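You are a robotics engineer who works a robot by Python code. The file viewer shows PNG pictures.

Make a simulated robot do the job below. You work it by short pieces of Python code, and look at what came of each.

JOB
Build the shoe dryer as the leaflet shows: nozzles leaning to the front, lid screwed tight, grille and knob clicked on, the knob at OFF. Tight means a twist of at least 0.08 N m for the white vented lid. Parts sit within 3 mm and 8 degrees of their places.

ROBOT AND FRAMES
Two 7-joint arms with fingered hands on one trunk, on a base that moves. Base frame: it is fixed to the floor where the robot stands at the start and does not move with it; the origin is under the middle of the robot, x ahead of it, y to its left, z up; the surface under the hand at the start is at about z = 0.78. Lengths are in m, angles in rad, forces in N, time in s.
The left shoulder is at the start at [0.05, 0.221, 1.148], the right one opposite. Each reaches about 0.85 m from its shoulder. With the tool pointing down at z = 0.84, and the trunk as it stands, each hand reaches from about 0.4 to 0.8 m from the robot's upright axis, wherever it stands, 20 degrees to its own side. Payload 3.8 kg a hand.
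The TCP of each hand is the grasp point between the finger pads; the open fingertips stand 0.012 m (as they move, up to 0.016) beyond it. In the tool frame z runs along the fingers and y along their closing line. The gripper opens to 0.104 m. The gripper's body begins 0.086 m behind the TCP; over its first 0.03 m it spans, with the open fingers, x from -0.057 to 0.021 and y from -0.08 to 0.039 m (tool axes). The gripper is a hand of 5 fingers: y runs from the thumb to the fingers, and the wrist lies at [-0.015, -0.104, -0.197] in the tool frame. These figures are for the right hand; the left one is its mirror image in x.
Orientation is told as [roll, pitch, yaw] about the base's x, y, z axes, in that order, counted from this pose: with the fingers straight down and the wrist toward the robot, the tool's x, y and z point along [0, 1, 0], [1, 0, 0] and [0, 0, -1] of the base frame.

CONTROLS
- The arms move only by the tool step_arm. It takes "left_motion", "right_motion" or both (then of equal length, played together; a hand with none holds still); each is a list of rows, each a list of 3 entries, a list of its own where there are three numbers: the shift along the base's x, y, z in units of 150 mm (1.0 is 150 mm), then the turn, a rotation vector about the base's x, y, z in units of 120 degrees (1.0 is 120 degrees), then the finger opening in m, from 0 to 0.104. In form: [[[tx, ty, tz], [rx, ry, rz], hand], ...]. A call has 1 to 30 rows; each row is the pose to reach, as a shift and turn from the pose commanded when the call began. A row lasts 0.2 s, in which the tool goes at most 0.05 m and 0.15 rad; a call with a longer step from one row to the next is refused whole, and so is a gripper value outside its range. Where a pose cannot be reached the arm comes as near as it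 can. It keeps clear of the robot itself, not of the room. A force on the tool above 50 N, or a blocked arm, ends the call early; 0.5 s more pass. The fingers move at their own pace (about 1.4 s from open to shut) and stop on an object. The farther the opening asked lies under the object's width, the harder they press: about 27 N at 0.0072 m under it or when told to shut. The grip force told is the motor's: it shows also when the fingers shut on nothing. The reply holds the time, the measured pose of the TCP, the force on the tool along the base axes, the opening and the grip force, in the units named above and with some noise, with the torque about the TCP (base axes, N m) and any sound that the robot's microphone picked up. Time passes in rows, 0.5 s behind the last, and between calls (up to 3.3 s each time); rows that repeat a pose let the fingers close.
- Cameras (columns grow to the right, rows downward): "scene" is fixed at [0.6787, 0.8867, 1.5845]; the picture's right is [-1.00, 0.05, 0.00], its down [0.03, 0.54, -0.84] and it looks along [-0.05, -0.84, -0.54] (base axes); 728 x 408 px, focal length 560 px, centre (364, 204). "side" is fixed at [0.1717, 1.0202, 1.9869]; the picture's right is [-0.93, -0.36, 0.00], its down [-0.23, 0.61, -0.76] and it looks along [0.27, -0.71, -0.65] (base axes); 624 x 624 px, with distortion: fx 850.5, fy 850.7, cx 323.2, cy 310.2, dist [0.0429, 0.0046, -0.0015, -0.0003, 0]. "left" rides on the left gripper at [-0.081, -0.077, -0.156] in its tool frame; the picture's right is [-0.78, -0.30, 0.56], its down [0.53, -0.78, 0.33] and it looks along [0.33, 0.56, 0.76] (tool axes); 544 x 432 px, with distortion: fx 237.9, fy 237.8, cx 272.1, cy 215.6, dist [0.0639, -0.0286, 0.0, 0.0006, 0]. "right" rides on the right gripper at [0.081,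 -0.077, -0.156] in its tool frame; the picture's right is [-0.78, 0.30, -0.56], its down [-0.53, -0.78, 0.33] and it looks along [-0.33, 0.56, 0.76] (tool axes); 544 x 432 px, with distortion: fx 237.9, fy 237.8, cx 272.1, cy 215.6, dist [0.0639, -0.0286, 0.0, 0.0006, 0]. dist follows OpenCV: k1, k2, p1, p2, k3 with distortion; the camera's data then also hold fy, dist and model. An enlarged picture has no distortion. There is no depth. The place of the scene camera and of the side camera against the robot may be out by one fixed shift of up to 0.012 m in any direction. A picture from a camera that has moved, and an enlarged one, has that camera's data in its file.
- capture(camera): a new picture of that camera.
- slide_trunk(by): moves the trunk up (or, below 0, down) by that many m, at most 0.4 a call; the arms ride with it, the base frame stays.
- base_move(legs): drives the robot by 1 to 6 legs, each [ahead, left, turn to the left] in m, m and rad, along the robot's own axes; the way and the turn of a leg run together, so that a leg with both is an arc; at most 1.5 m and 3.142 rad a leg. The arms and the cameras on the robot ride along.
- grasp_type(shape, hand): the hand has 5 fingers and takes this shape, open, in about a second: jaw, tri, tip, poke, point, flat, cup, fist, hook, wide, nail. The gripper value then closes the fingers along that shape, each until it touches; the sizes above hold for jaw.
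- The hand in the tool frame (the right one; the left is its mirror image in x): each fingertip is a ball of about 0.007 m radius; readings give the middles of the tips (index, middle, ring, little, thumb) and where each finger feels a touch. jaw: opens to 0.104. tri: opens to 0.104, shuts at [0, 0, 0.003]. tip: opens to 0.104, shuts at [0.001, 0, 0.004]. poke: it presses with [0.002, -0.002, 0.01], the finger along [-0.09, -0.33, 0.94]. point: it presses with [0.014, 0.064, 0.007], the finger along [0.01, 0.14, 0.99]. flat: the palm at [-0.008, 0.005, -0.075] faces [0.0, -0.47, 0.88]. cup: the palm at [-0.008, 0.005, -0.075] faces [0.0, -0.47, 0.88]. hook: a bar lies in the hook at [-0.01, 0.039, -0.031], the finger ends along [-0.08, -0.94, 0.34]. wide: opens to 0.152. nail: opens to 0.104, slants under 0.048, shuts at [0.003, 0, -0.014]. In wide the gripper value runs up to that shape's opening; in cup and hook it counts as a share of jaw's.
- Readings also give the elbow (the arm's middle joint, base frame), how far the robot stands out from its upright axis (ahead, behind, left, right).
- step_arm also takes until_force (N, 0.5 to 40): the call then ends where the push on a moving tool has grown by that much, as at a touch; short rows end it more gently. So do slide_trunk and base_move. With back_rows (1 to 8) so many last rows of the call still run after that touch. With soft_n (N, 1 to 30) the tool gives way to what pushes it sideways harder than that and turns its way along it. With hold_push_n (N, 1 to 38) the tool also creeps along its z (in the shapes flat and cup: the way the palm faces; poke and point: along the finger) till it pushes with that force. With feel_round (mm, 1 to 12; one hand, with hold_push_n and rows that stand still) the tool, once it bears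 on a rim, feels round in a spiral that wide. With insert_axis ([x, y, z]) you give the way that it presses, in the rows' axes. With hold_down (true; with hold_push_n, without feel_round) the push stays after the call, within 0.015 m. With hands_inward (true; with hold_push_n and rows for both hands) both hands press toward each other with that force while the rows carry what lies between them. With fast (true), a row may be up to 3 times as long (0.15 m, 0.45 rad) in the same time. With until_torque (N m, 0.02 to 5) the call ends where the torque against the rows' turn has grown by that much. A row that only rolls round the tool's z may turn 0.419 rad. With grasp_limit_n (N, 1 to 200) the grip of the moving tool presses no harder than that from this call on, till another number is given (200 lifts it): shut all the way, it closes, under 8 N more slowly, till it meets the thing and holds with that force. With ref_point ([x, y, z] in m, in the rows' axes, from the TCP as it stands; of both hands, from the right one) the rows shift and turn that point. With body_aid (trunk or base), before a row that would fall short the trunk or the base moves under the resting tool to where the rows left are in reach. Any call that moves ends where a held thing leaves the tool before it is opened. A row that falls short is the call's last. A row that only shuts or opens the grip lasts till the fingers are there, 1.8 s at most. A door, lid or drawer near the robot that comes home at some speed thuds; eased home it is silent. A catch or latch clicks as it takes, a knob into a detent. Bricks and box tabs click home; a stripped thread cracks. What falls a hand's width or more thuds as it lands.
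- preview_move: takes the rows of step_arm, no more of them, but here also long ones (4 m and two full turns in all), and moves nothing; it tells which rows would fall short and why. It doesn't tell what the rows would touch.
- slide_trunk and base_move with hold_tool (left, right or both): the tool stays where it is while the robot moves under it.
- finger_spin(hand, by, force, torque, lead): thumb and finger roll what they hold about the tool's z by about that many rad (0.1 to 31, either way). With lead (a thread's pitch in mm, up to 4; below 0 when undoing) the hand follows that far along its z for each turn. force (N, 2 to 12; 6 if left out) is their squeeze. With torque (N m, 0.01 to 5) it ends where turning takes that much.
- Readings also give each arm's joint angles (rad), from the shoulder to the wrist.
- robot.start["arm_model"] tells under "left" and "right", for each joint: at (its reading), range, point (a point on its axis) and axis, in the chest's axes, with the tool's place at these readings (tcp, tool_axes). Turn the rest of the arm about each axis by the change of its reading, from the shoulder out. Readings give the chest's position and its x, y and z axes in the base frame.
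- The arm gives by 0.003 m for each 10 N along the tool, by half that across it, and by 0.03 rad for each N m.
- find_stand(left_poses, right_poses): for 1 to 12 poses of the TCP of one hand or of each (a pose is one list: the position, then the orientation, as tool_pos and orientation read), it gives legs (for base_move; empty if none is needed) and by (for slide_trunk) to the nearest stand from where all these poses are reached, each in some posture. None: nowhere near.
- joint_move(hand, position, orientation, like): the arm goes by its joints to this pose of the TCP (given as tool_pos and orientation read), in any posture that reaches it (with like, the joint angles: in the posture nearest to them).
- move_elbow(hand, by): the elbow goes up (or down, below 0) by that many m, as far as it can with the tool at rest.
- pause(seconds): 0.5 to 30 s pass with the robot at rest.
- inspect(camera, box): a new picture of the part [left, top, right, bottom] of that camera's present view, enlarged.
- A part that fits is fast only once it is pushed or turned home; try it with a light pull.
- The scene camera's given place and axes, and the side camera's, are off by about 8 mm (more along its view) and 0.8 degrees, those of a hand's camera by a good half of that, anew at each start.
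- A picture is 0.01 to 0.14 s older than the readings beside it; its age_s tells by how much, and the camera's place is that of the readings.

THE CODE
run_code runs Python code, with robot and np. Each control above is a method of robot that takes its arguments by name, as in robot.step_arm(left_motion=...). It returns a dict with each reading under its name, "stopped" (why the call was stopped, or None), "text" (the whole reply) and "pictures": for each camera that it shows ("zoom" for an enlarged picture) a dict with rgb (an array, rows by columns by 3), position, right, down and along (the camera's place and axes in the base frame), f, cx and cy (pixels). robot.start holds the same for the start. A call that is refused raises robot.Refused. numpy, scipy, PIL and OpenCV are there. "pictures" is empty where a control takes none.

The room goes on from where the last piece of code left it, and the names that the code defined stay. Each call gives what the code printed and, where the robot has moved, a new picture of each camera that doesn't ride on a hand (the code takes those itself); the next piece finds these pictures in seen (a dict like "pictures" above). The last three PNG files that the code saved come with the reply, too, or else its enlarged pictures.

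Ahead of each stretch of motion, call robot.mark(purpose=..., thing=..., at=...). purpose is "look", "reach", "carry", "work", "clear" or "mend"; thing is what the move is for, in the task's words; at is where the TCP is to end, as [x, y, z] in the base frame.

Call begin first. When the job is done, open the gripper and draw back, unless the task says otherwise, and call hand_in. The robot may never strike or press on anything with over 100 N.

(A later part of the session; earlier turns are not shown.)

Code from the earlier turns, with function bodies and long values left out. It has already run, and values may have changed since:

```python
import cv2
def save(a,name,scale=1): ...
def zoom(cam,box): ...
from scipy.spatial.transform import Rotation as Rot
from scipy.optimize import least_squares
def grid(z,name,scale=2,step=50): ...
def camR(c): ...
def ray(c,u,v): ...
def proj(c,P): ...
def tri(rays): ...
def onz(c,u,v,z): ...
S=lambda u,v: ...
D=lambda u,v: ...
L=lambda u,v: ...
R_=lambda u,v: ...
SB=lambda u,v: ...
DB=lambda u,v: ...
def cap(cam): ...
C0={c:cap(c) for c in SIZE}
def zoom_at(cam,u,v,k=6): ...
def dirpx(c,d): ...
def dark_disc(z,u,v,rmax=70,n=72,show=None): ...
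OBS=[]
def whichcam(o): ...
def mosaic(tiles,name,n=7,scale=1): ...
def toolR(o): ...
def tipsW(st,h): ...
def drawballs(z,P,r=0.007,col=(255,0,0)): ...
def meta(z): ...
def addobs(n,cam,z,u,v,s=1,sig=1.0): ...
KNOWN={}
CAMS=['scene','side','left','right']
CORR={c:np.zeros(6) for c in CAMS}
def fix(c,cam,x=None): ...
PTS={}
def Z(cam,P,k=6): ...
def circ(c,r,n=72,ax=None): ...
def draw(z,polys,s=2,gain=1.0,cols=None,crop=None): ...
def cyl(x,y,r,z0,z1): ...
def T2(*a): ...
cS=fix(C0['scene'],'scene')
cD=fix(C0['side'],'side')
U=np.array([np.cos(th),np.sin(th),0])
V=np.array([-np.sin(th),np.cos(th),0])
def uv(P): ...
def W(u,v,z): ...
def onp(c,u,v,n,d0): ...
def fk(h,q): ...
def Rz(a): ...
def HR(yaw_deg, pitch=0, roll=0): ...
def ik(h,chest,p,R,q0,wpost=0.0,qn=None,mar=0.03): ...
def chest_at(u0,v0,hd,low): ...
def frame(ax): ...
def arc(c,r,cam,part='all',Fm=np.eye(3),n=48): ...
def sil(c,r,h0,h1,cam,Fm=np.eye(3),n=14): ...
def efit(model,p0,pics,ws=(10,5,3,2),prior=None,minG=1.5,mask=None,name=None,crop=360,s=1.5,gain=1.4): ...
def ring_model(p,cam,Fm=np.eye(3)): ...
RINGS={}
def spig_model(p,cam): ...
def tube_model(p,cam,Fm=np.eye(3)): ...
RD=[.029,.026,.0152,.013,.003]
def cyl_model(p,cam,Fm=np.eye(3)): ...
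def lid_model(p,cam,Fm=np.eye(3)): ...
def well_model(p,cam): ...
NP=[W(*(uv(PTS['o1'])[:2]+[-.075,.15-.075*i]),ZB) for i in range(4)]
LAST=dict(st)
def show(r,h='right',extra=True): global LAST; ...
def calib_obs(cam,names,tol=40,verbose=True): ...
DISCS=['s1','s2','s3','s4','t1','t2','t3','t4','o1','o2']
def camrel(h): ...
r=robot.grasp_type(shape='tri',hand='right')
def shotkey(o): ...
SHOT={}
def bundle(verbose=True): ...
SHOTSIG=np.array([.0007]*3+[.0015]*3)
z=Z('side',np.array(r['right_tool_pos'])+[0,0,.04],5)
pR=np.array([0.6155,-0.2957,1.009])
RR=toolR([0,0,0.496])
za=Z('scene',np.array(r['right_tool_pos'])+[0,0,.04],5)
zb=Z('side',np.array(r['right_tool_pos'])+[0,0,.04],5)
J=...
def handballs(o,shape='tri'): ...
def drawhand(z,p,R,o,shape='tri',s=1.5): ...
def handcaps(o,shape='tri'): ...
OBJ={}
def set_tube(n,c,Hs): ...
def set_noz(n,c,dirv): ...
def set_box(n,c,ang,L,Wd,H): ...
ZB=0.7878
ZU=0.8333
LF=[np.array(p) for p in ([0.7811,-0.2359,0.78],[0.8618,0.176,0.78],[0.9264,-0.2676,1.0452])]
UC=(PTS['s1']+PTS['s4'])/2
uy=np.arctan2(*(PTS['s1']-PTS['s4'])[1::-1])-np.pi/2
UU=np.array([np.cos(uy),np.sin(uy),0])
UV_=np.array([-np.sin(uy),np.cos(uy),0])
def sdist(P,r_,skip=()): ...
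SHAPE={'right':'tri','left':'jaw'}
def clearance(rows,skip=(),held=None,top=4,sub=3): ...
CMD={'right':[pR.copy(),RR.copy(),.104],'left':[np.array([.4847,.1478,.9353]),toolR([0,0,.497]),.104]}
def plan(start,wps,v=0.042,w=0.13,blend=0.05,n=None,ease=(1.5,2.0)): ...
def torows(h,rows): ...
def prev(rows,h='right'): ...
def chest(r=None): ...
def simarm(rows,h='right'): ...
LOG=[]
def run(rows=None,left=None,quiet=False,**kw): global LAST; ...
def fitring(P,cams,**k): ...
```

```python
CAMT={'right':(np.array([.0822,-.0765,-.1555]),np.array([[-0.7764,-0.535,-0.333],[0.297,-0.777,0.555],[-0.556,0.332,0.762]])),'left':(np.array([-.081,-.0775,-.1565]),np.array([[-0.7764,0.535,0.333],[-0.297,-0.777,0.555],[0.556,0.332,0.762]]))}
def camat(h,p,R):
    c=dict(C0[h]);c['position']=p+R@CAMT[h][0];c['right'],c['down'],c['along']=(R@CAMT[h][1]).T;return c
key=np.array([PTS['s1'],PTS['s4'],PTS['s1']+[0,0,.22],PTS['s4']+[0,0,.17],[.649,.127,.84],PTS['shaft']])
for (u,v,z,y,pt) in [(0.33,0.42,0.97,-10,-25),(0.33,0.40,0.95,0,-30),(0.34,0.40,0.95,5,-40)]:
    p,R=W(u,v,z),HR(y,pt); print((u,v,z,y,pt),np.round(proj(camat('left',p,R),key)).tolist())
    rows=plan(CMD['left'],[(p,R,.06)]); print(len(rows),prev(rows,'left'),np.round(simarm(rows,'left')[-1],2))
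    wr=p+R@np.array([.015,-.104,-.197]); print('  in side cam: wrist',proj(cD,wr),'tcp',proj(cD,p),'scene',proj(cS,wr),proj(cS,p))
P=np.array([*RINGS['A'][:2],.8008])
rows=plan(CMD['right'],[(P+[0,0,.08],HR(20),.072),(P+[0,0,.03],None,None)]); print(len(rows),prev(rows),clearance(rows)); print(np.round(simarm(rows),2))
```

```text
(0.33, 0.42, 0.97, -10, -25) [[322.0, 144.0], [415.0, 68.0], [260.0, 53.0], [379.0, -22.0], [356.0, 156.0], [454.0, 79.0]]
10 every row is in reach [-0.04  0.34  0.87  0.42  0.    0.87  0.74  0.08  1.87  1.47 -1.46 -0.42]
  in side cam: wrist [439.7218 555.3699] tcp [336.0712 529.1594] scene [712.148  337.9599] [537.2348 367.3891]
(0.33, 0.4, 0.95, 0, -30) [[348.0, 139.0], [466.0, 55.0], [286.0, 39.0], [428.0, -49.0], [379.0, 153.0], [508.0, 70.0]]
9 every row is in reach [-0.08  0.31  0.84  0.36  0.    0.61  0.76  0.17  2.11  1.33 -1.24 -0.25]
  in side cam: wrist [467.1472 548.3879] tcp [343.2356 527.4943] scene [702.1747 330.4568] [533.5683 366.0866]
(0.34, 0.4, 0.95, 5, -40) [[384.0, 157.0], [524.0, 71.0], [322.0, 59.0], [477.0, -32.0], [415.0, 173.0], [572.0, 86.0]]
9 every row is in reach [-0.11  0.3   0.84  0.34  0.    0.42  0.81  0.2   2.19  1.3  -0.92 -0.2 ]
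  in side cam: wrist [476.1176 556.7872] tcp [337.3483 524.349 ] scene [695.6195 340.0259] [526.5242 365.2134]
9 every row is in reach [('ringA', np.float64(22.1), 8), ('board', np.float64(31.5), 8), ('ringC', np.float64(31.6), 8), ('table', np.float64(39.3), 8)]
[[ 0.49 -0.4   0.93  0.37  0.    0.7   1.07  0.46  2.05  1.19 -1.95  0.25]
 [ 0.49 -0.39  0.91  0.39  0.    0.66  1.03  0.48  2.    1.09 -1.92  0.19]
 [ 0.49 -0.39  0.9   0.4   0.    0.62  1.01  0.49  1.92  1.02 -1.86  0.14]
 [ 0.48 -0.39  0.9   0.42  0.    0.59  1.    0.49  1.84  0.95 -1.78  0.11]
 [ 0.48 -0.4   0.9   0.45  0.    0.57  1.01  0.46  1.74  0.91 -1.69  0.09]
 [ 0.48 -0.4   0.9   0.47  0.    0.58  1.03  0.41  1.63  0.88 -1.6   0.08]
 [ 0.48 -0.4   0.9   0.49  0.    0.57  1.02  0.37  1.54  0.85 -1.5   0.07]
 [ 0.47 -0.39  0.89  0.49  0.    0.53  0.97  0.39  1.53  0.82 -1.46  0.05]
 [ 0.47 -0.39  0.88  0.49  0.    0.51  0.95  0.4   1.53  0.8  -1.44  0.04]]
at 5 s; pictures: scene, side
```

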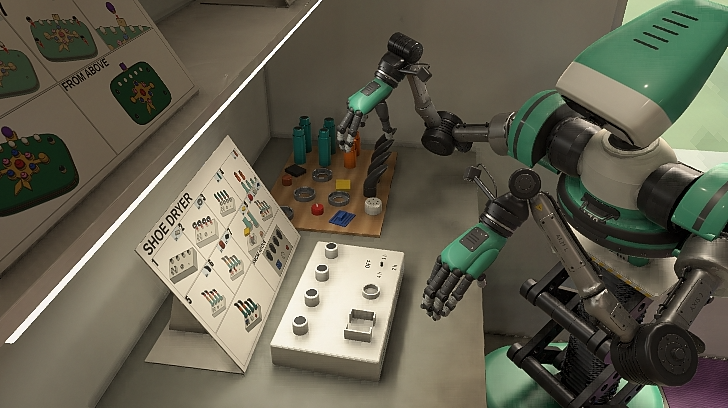

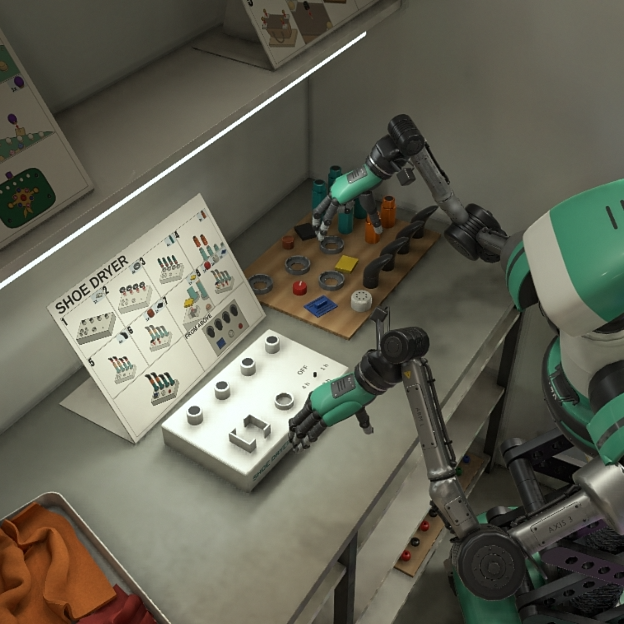

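```python
def prev(rows,h='right'):
    return robot.preview_move(**{h+'_motion':torows(h,rows)})['text'].split('\n')[0]
rows=plan(CMD['right'],[(P+[0,0,.08],HR(20),.072),(P+[0,0,.022],None,None)],n=10)
lrows=plan(CMD['left'],[(W(.32,.41,.97),HR(-8,-38),.104)],n=10)
print(prev(lrows,'left'))
robot.mark(purpose='reach',thing='grey ring',at=P.tolist())
r=run(rows,lrows); print(r['right_fingertips'],r['chest position'])
for h in ('right','left'): calib_obs(h,DISCS)
p,info,t=fitring(RINGS['A'][:3],['right'],prior=[.01,.01,.0001],crop=700); print(p,info,(p-RINGS['A'][:3])*1000)
save(t[0],'a.png');save(np.hstack([cap('left')['rgb'],cap('right')['rgb']]),'b.png',1.5)
```

```text
every row is in reach
t 7.4 stop None | pos [0.7779, -0.411, 0.823] uv [ 0.8451 -0.2447  0.823 ] ori [0.006, 0.0, 0.148] F [0.4, 0.3, -0.3] T [-0.02, 0.02, -0.01] open 0.0734 grip 0.0 elbow uv [ 0.4701 -0.4081  0.8997] q [0.445, 1.037, 0.354, 1.522, 0.895, -1.36, 0.099]
   > left joints allow a turn about the tool's z of: [2.793, -2.967]
   > right joints allow a turn about the tool's z of: [1.571, -1.396]
   meas-cmd mm [0.1 1.6 0.2] rot [0.006 0.001 0.003]
t 7.4 stop None | pos [0.3965, 0.337, 0.97] uv [0.3199 0.4104 0.97  ] ori [0.004, -0.666, -0.346] F [0.4, -0.1, -0.5] T [-0.03, 0.0, 0.01] open 0.1039 grip 0.1 elbow uv [-0.1265  0.3237  0.8849] q [0.529, 0.974, 0.176, 1.998, 1.758, -1.0, -0.515]
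   > left joints allow a turn about the tool's z of: [2.793, -2.967]
   > right joints allow a turn about the tool's z of: [1.571, -1.396]
   meas-cmd mm [0.  0.4 0. ] rot [ 0.002 -0.004  0.   ]
[[0.0091, 0.0432, 0.0039], [-0.0085, 0.0435, 0.0038], [-0.0256, -0.0066, -0.0542], [-0.0361, -0.0074, -0.0617], [-0.0003, -0.0448, 0.0029]] [0.073, -0.1166, 1.0435]
left s1 off px [ 4.1 -5. ] mm [ 1.63 -1.99]
left s2 off px [ 3.9 -4.8] mm [ 1.48 -1.84]
left s3 off px [ 4.4 -4.8] mm [ 1.61 -1.78]
left s4 off px [ 4.2 -4.7] mm [ 1.48 -1.64]
[ 0.7774 -0.4123  0.7877] (0.44, 16, 23) [-0.4198  0.3263  0.0011]
at 7 s; pictures: scene, side, a.png, b.png
```

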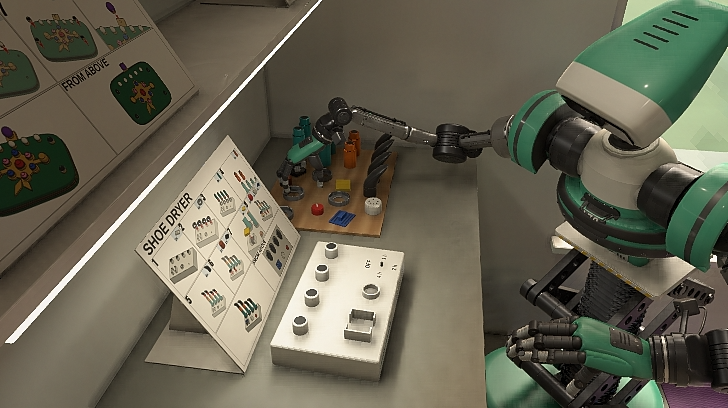

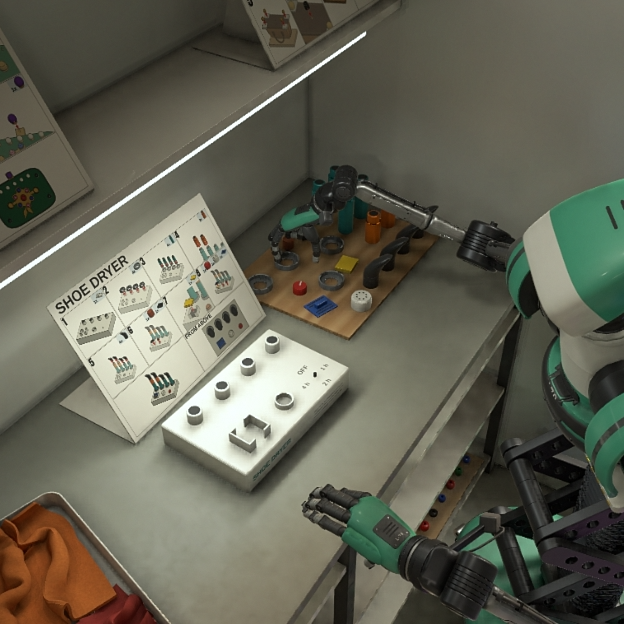

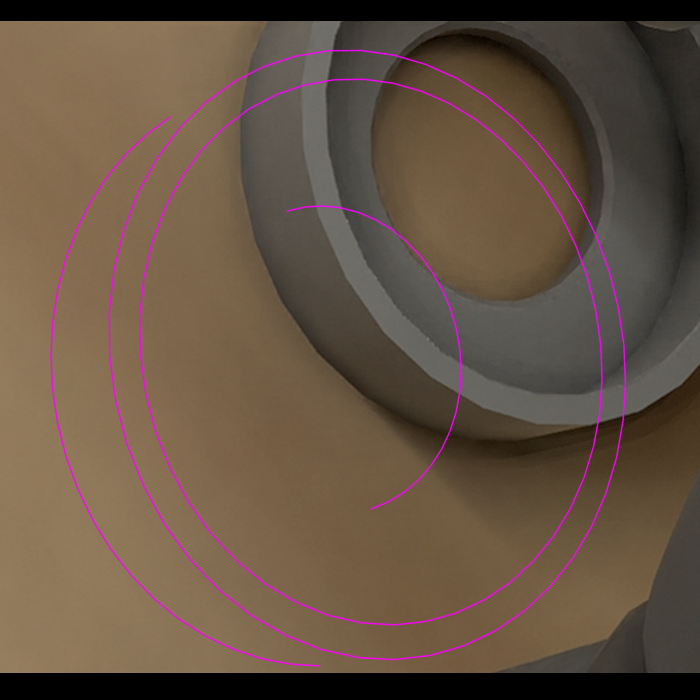

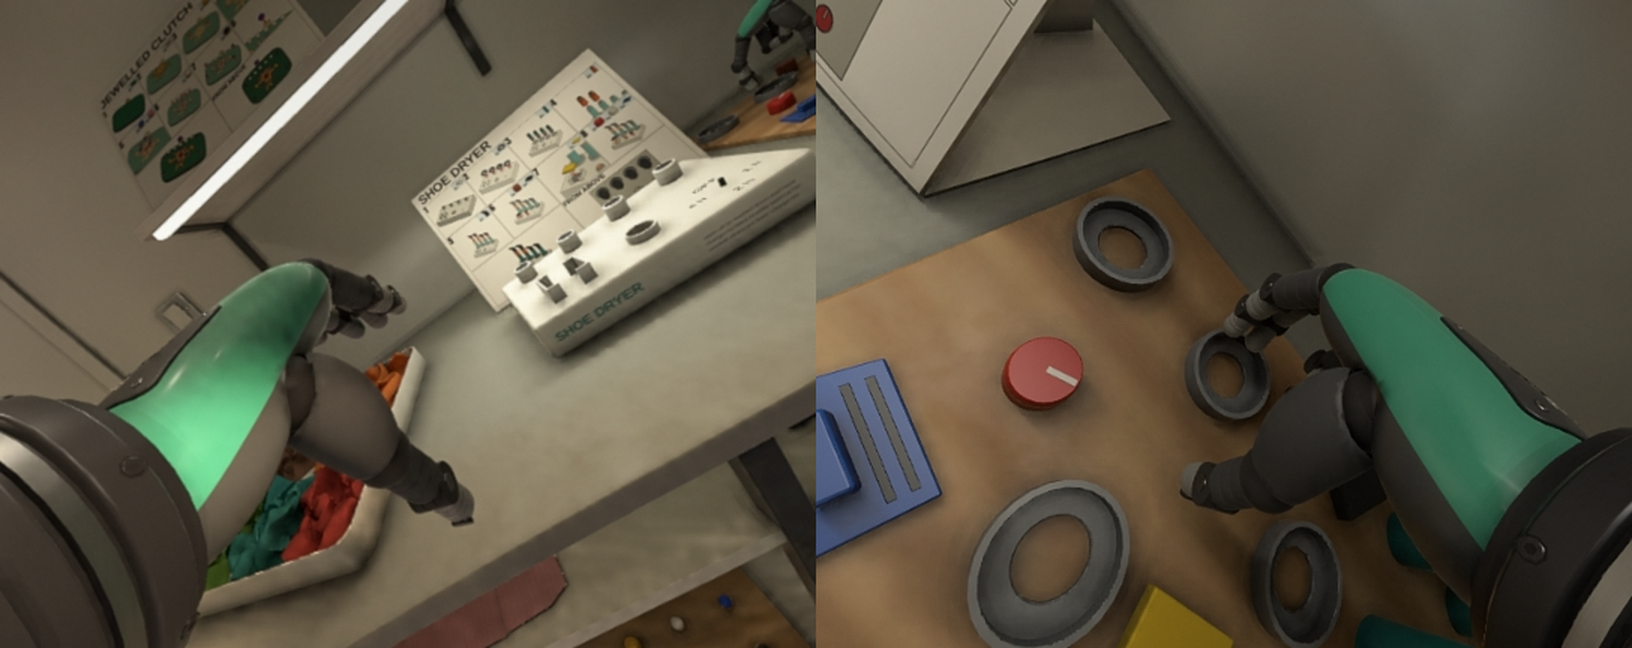

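```python
PA=RINGS['A'][:3]
for c,n,k in (('scene','a.png',6),('side','b.png',6),('left','c.png',6)):
    z=Z(c,PA+[0,0,.02],k); save(draw(z,ring_model([*PA,*RD],z['position']),s=2,gain=1.5),n)
print(r['text'])
```

```text
time: 7.4
left_tool_pos: [0.3965, 0.337, 0.97]
left_orientation: [0.004, -0.666, -0.346]
left_ft_force: [0.4, -0.1, -0.5]
left_torque: [-0.03, 0.0, 0.01]
left_opening: 0.1039
left_finger_force: 0.1
left_shape: jaw
left_fingertips: [[-0.0065, 0.0582, 0.0026], [0.0102, 0.0596, 0.0045], [0.0274, 0.0596, -0.0007], [0.043, 0.0569, -0.0191], [0.0005, -0.0591, 0.0025]]
left_joint angles: [0.529, 0.974, 0.176, 1.998, 1.758, -1.0, -0.515]
left_elbow: [-0.0582, 0.3426, 0.8849]
right_tool_pos: [0.7779, -0.411, 0.823]
right_orientation: [0.006, 0.0, 0.148]
right_ft_force: [0.4, 0.3, -0.3]
right_torque: [-0.02, 0.02, -0.01]
right_opening: 0.0734
right_finger_force: 0.0
right_shape: tri
right_fingertips: [[0.0091, 0.0432, 0.0039], [-0.0085, 0.0435, 0.0038], [-0.0256, -0.0066, -0.0542], [-0.0361, -0.0074, -0.0617], [-0.0003, -0.0448, 0.0029]]
right_joint angles: [0.445, 1.037, 0.354, 1.522, 0.895, -1.36, 0.099]
right_elbow: [0.3776, -0.495, 0.8997]
left joints allow a turn about the tool's z of: [2.793, -2.967]
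right joints allow a turn about the tool's z of: [1.571, -1.396]
trunk travel left (down, up): [-0.126, 0.331]
robot x, y, heading: [0.024, -0.1401, 0.491]
stands out: [0.618, 0.355, 0.54, 0.662]
chest position: [0.073, -0.1166, 1.0435]
chest axes: [[0.844, 0.4563, -0.2819], [-0.4756, 0.8797, 0.0001], [0.248, 0.134, 0.9594]]
at 7 s; pictures: a.png, b.png, c.png
```

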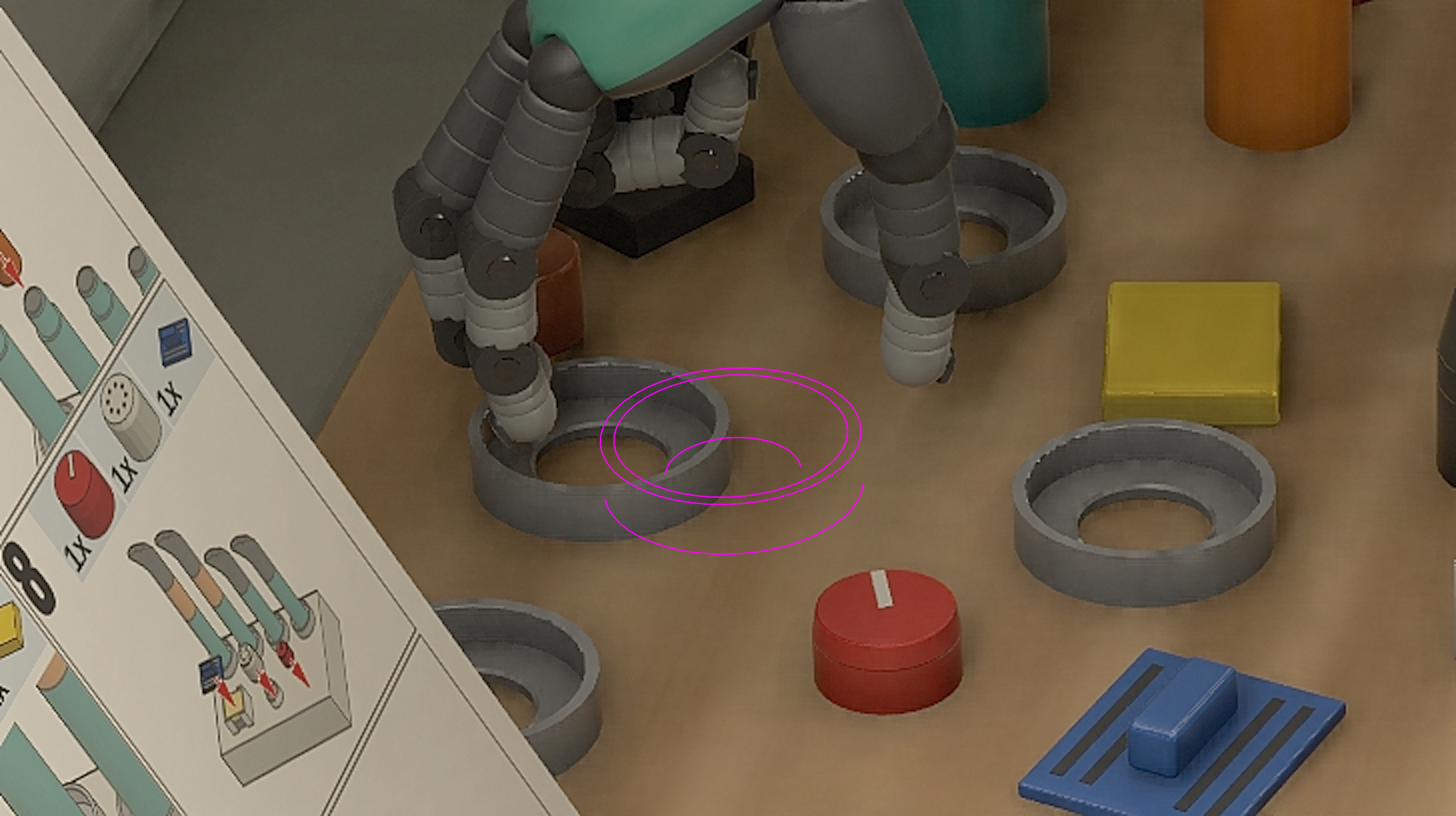

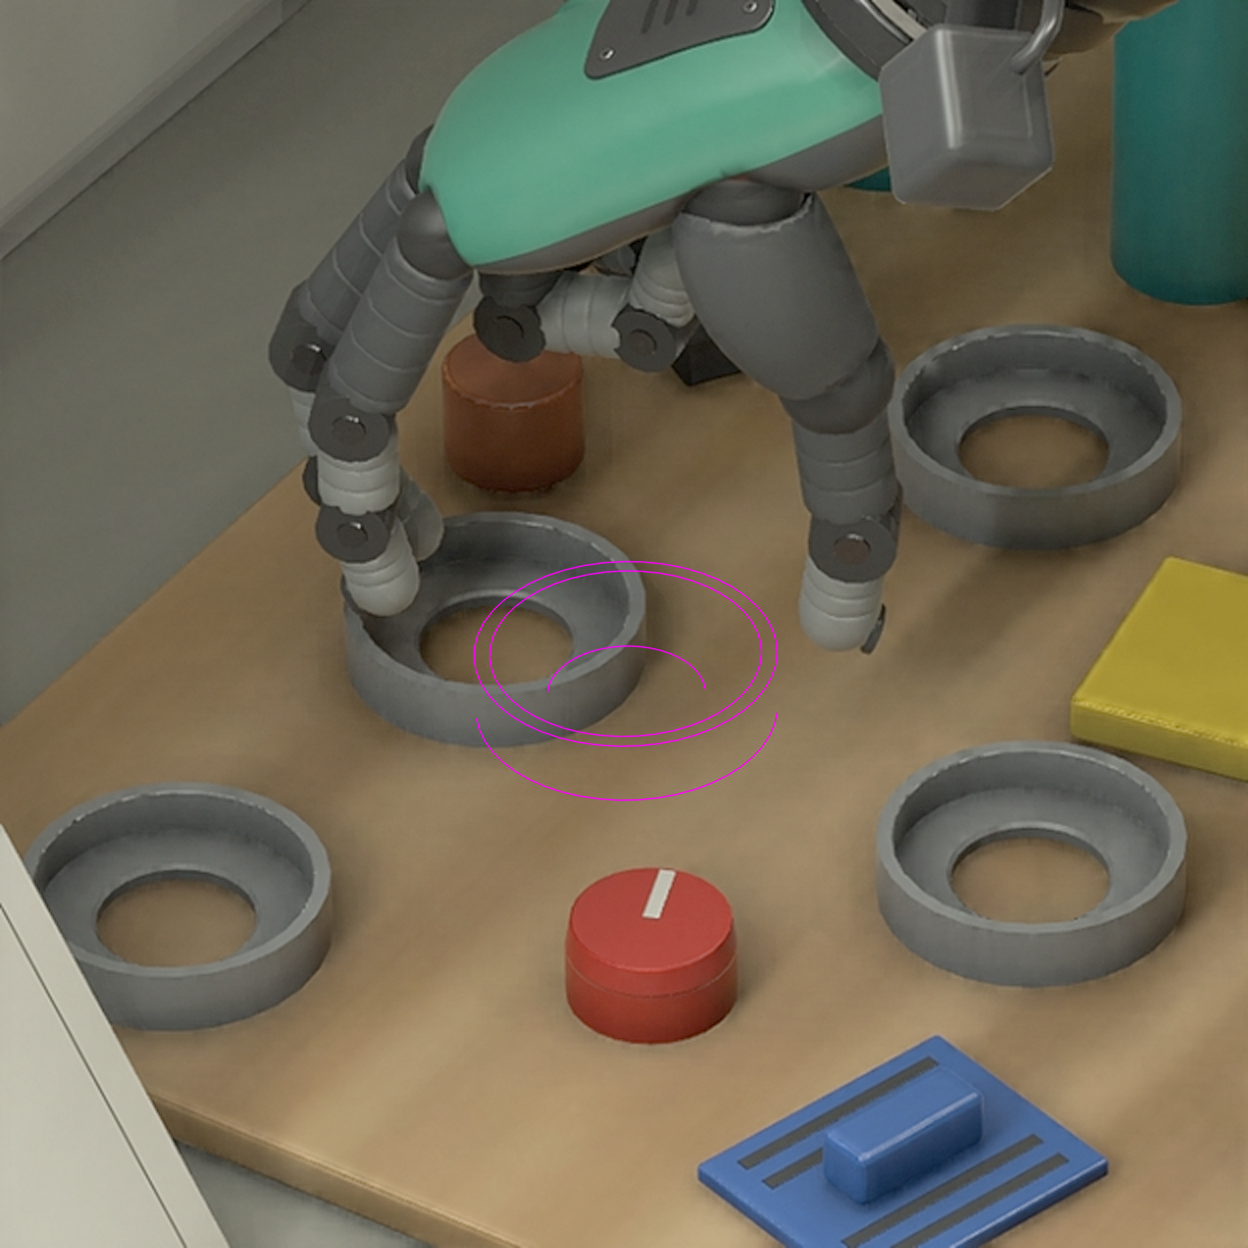

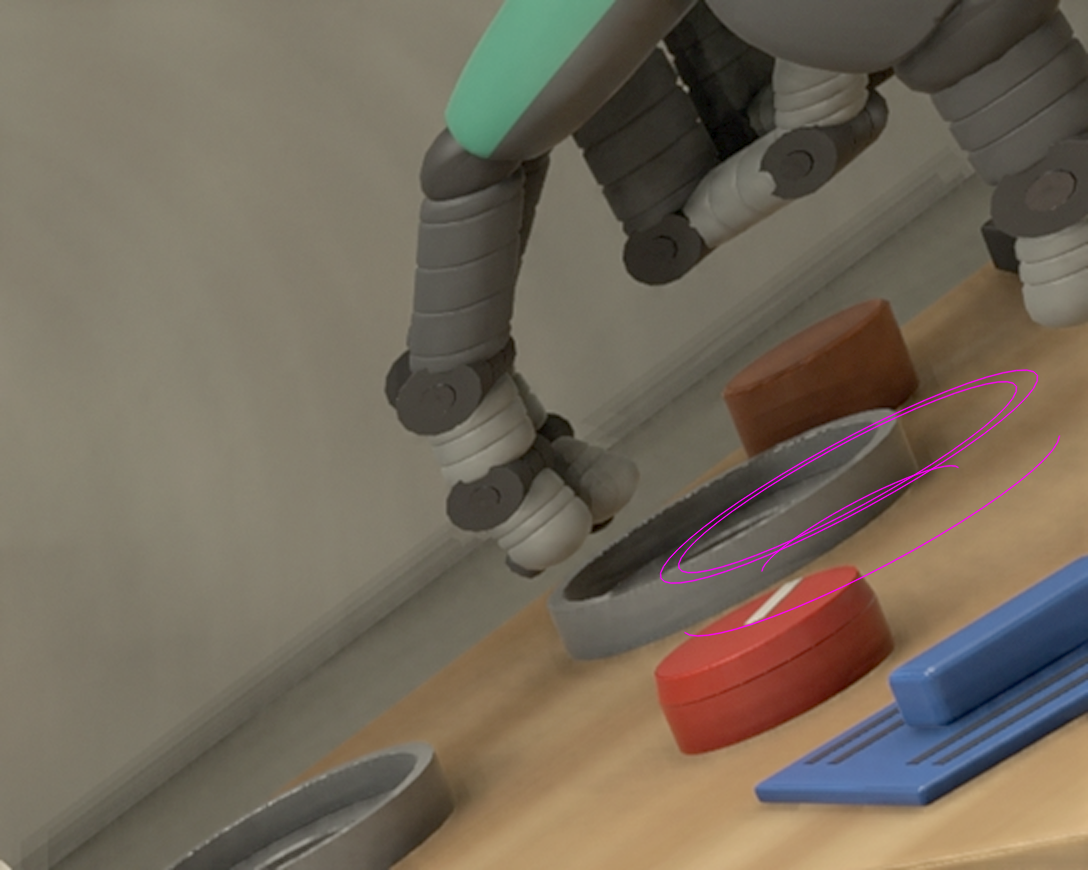

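```python
g=onz(Z('side',PA+[0,0,.02],6),494/2,604/2,ZB+.013); print(g)
p,info,t=fitring([g[0],g[1],ZB],['scene','side','right'],prior=[.01,.01,.0001],crop=600); print(p,info); TT=t
RINGS['A'][:3]=p; OBJ['ringA']=[(p[0],p[1],.029,ZB,ZB+.013)]
for n in 'CBD':
    p,info,t=fitring(RINGS[n][:3],['side'],prior=[.01,.01,.0001]); print(n,(p-RINGS[n][:3])*1000,info)
mosaic(TT,'a.png',3)
P=np.array([*RINGS['A'][:2],.8008])
for y in (10,20,30): print(y,clearance([[P+[0,0,dz],HR(y),.072] for dz in (.02,0)],skip=('ringA','board','table')))
calib_obs('side',DISCS)
```

```text
[ 0.8069 -0.4175  0.8008]
[ 0.8065 -0.4173  0.7884] (0.87, 217, 365)
C [-0.0123 -0.0261 -0.0031] (0.23, 141, 146)
B [-0.013   0.0737 -0.0024] (0.23, 136, 145)
D [-0.318   0.1642 -0.0013] (0.24, 126, 132)
10 [('table', np.float64(9.3), 1), ('cart', np.float64(22.4), 1), ('ringC', np.float64(45.2), 1), ('ringD', np.float64(56.6), 1)]
20 [('table', np.float64(9.3), 1), ('cart', np.float64(22.7), 1), ('ringC', np.float64(48.4), 1), ('ringD', np.float64(48.8), 1)]
30 [('table', np.float64(9.3), 1), ('cart', np.float64(23.0), 1), ('ringD', np.float64(41.2), 1), ('ringB', np.float64(52.9), 1)]
side s1 off px [-0.  -0.2] mm [-0.01 -0.06]
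side s2 off px [ 0.  -0.1] mm [ 0.01 -0.03]
side s3 off px [-0.  -0.3] mm [-0.01 -0.08]
side s4 off px [ 0.  -0.2] mm [ 0.01 -0.05]
side t1 off px [ 0.2 -0. ] mm [ 0.08 -0.01]
side o1 off px [-0.1 -0.3] mm [-0.05 -0.1 ]
at 7 s; pictures: a.png
```

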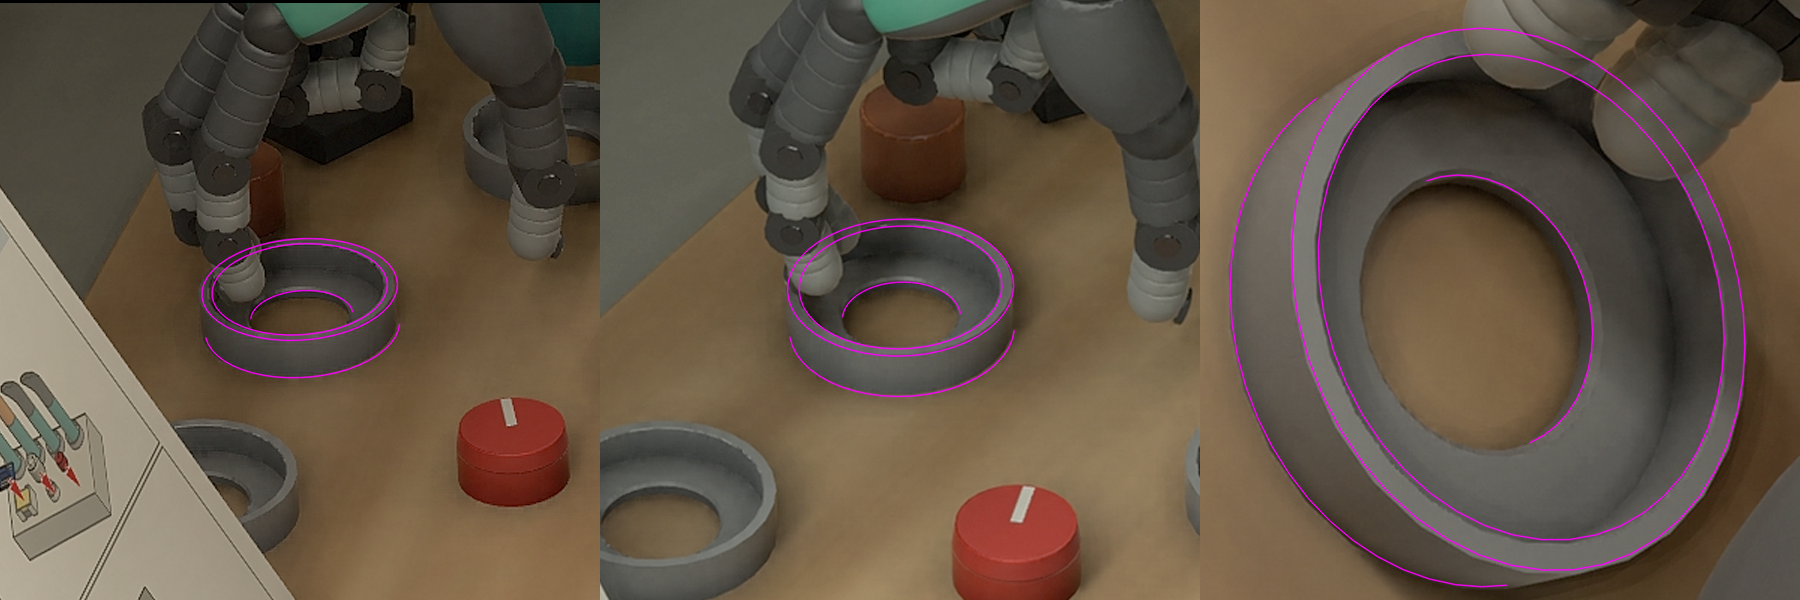

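```python
P=np.array([.8068,-.4174,.8008])
rows=plan(CMD['right'],[(P+[0,0,.021],None,None),(P,None,None)],v=.015,blend=.008)
rows.append([P,rows[-1][1],0.04])
print(len(rows),clearance(rows[:-1]))
robot.mark(purpose='reach',thing='grey ring',at=P.tolist())
r=run(rows,grasp_limit_n=12); print(r['right_fingertips'])
def tiltF(a,b): return Rot.from_rotvec([a,b,0]).as_matrix()
def fitring5(P,cams,ws=(8,5,3,2),**k):
    return efit(lambda p,c:ring_model([*p[:3],*RD],c,tiltF(*p[3:5])),[*P,0,0],[Z(c,np.array(P)+[0,0,.006],6 if c!='right' else 4) for c in cams],ws=ws,**k)
p,info,t=fitring5([*P[:2],ZB],['scene','side'],crop=600); print(p,info); mosaic(t,'a.png',2)
```

```text
6 [('board', np.float64(1.5), 4), ('ringA', np.float64(5.7), 4), ('table', np.float64(9.3), 4), ('cart', np.float64(22.7), 4)]
t 9.5 stop None | pos [0.8085, -0.4179, 0.8044] uv [ 0.8764 -0.2453  0.8044] ori [0.006, -0.002, 0.148] F [-0.7, 0.7, 3.8] T [-0.04, 0.03, 0.0] open 0.0558 grip 4.2 elbow uv [ 0.4848 -0.3932  0.9008] q [0.588, 1.031, 0.206, 1.354, 0.887, -1.276, 0.037]
   > right_touch: [[0.0085, 0.0249, 0.0041], [-0.0103, 0.0287, 0.009], -, -, [0.0021, -0.0371, 0.0077]]
   > right joints allow a turn about the tool's z of: [1.92, -1.047]
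   meas-cmd mm [ 1.7 -0.5  3.6] rot [ 0.006 -0.001  0.003]
[[0.0091, 0.0309, 0.0044], [-0.0077, 0.0311, 0.004], [-0.0256, -0.0066, -0.0542], [-0.0361, -0.0074, -0.0617], [-0.0005, -0.0371, 0.0031]]
[ 0.8061 -0.4191  0.7875  0.0027  0.0002] (0.23, 269, 286)
at 9 s; pictures: scene, side, a.png
```

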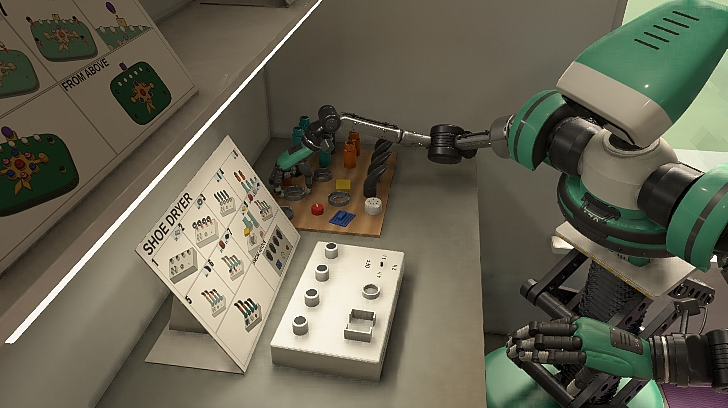

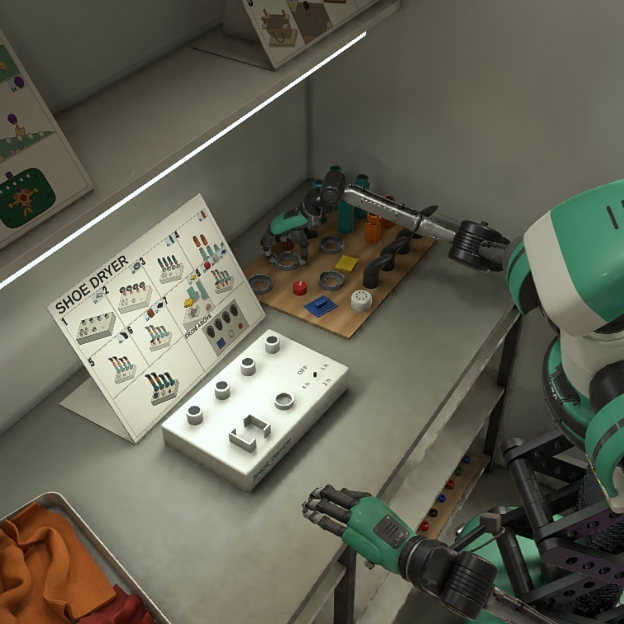

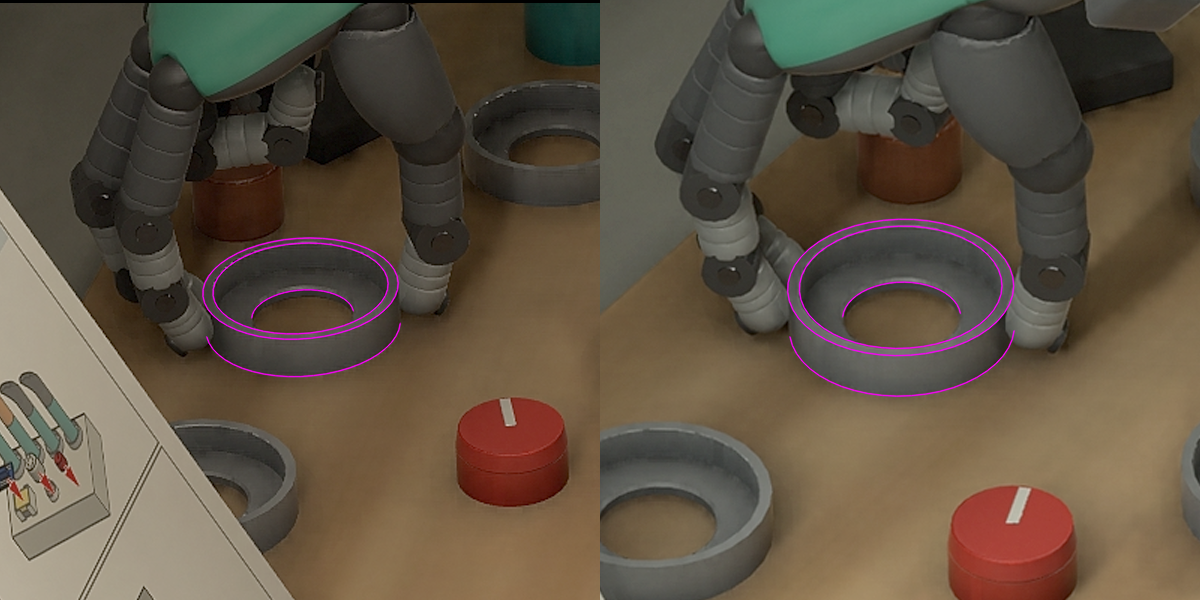

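```python
z=Z('left',P,6); save(draw(z,ring_model([*p[:3],*RD],z['position']),s=2,gain=1.5),'a.png')
z=Z('right',P,3); save(draw(z,ring_model([*p[:3],*RD],z['position']),s=2,gain=1.5),'b.png')
z=Z('scene',P,6); save(draw(z,[q[None] for q in tipsW(r,'right')],s=4,gain=1.7,crop=(P,900)),'c.png')
c=cap('right'); print(c['position']-CMD['right'][1]@CAMT['right'][0])
print(CMD['right'][0], chest()[0]+chest()[1]@fk('right',LAST['right_joint angles'])[0])
```

```text
[ 0.8067 -0.4172  0.8011]
[ 0.8068 -0.4174  0.8008] [ 0.8077 -0.4174  0.8026]
at 9 s; pictures: a.png, b.png, c.png
```

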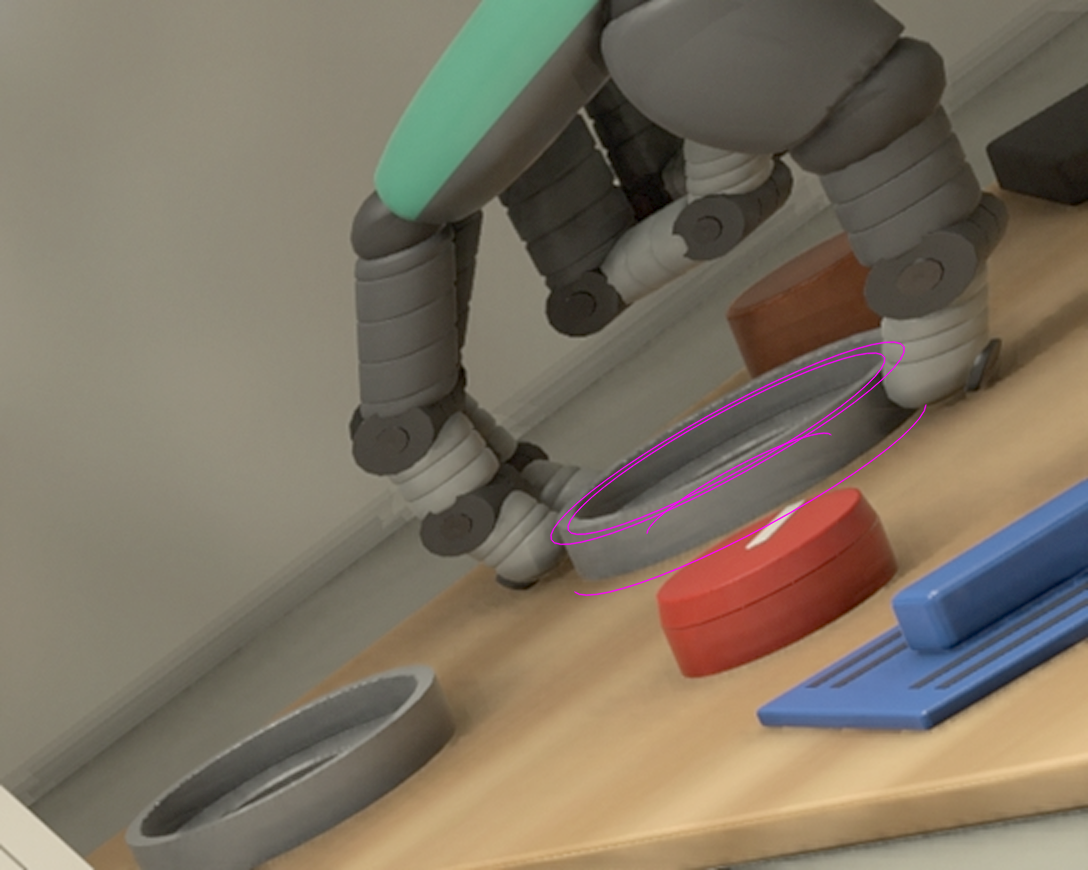

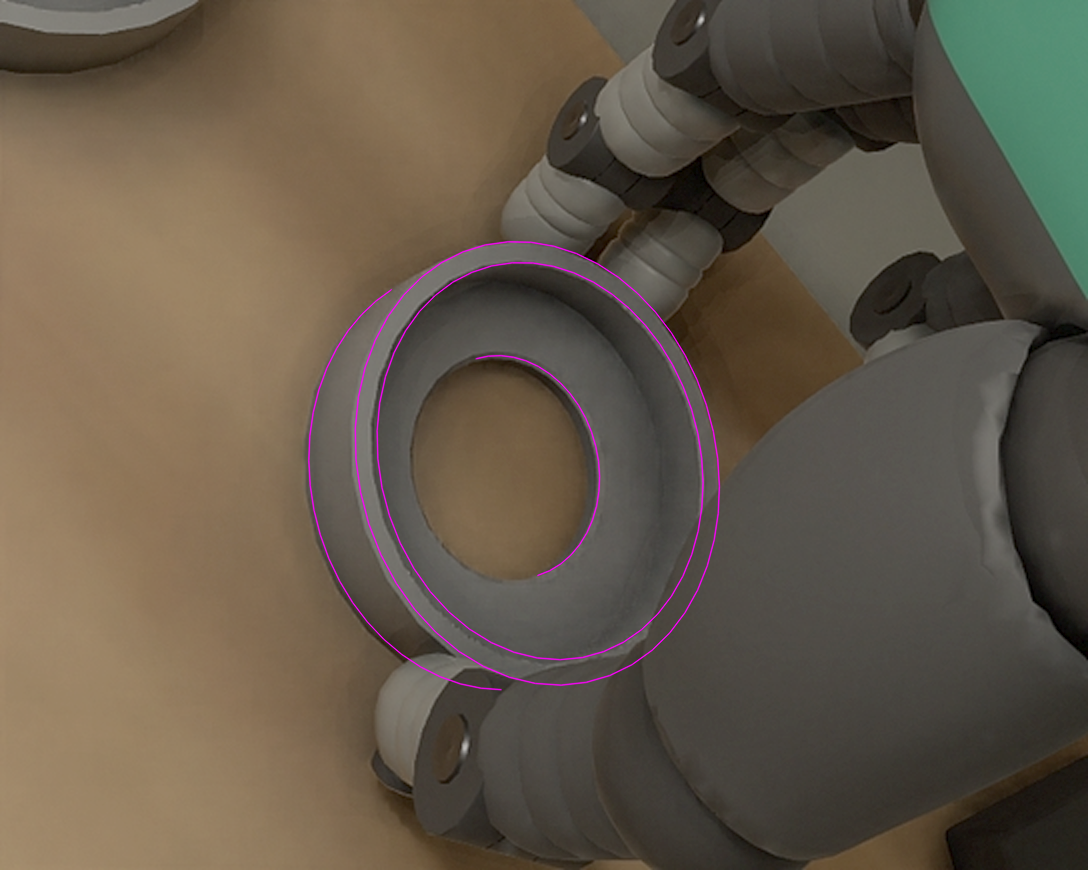

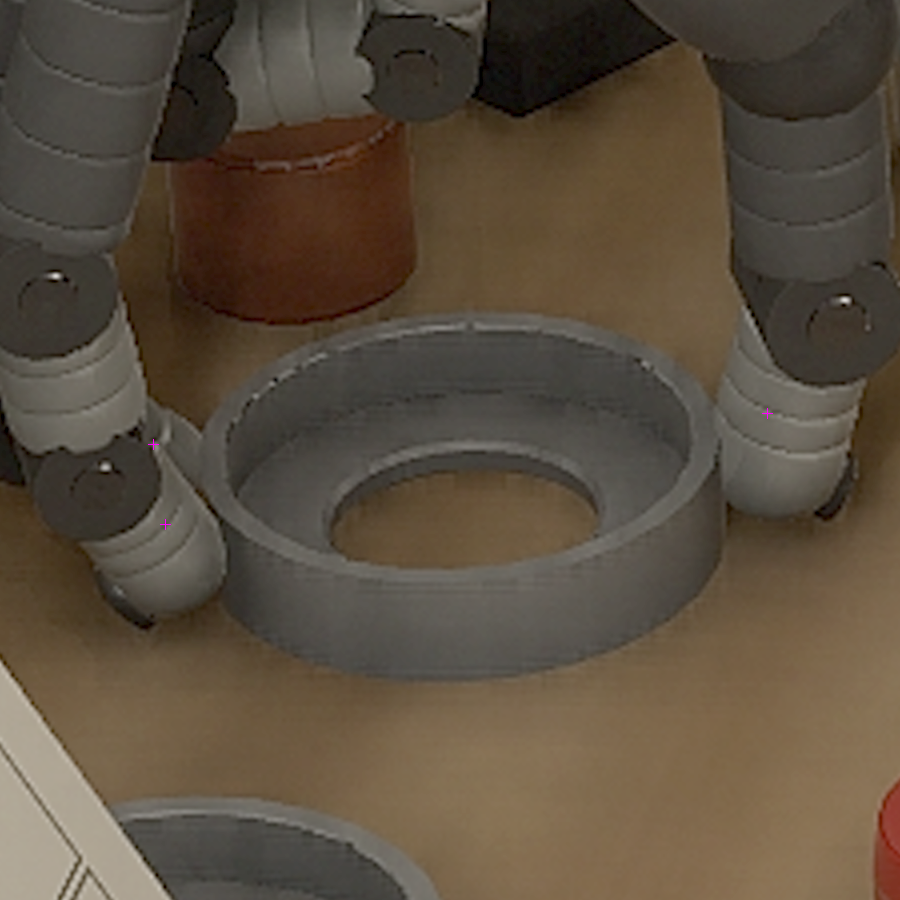

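```python
def ringballs(c): return np.array([[c[0]+.023*np.cos(a),c[1]+.023*np.sin(a),c[2]-.0065,.0075] for a in np.linspace(0,2*np.pi,16,endpoint=False)])
def intool(Pw,pose=None): 
    p,R,_=pose or CMD['right']; return R.T@(np.array(Pw)-p)
OFF=intool(np.array([0.8061,-0.4191,0.7875])-[0,0,.001]); print(OFF)
del OBJ['ringA']
R1=HR(45); H1=PTS['s1']+[0,0,.006]-R1@OFF
p0=CMD['right'][0]
rows=plan(CMD['right'],[(p0+[0,0,.055],None,None),(W(.735,-.09,.90),HR(30),None),(H1+[0,0,.022],R1,None),(H1,None,None)],blend=[.03,.08,.02])
print(len(rows),clearance(rows[2:],held=ringballs(OFF)),prev(rows)); print(np.round(simarm(rows),2))
```

```text
[-0.0016 -0.0009  0.0143]
17 [('s1', np.float64(7.9), 14), ('s2', np.float64(27.3), 12), ('s3', np.float64(27.3), 10), ('s4', np.float64(27.4), 8)] every row is in reach
[[ 0.49 -0.39  0.91  0.52  0.    0.6   1.04  0.21  1.37  0.89 -1.3   0.05]
 [ 0.49 -0.39  0.92  0.51  0.    0.67  1.08  0.19  1.4   0.91 -1.38  0.07]
 [ 0.49 -0.4   0.92  0.49  0.    0.63  1.07  0.21  1.53  0.91 -1.44  0.14]
 [ 0.49 -0.4   0.91  0.46  0.    0.61  1.06  0.21  1.66  0.91 -1.49  0.21]
 [ 0.49 -0.39  0.91  0.44  0.    0.62  1.04  0.18  1.77  0.9  -1.54  0.28]
 [ 0.49 -0.38  0.91  0.42  0.    0.68  1.03  0.1   1.85  0.9  -1.58  0.35]
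 [ 0.5  -0.37  0.91  0.41  0.    0.79  1.01 -0.03  1.88  0.89 -1.61  0.42]
 [ 0.51 -0.34  0.91  0.42  0.    0.92  0.93 -0.16  1.87  0.84 -1.65  0.44]
 [ 0.52 -0.31  0.91  0.43  0.    1.04  0.84 -0.28  1.82  0.78 -1.66  0.45]
 [ 0.53 -0.28  0.92  0.45  0.    1.17  0.8  -0.44  1.73  0.78 -1.62  0.49]
 [ 0.54 -0.26  0.94  0.47  0.    1.3   0.75 -0.61  1.64  0.79 -1.57  0.52]
 [ 0.55 -0.22  0.95  0.49  0.    1.4   0.66 -0.71  1.52  0.78 -1.53  0.52]
 [ 0.54 -0.19  0.96  0.52  0.    1.48  0.55 -0.78  1.38  0.76 -1.49  0.51]
 [ 0.54 -0.15  0.97  0.54  0.    1.54  0.43 -0.81  1.22  0.74 -1.44  0.47]
 [ 0.52 -0.11  0.99  0.57  0.    1.62  0.3  -0.84  1.01  0.72 -1.38  0.42]
 [ 0.51 -0.09  0.99  0.59  0.    1.65  0.21 -0.86  0.87  0.72 -1.31  0.38]
 [ 0.51 -0.09  0.99  0.59  0.    1.63  0.21 -0.85  0.87  0.7  -1.3   0.38]]
at 9 s; pictures: scene, side
```

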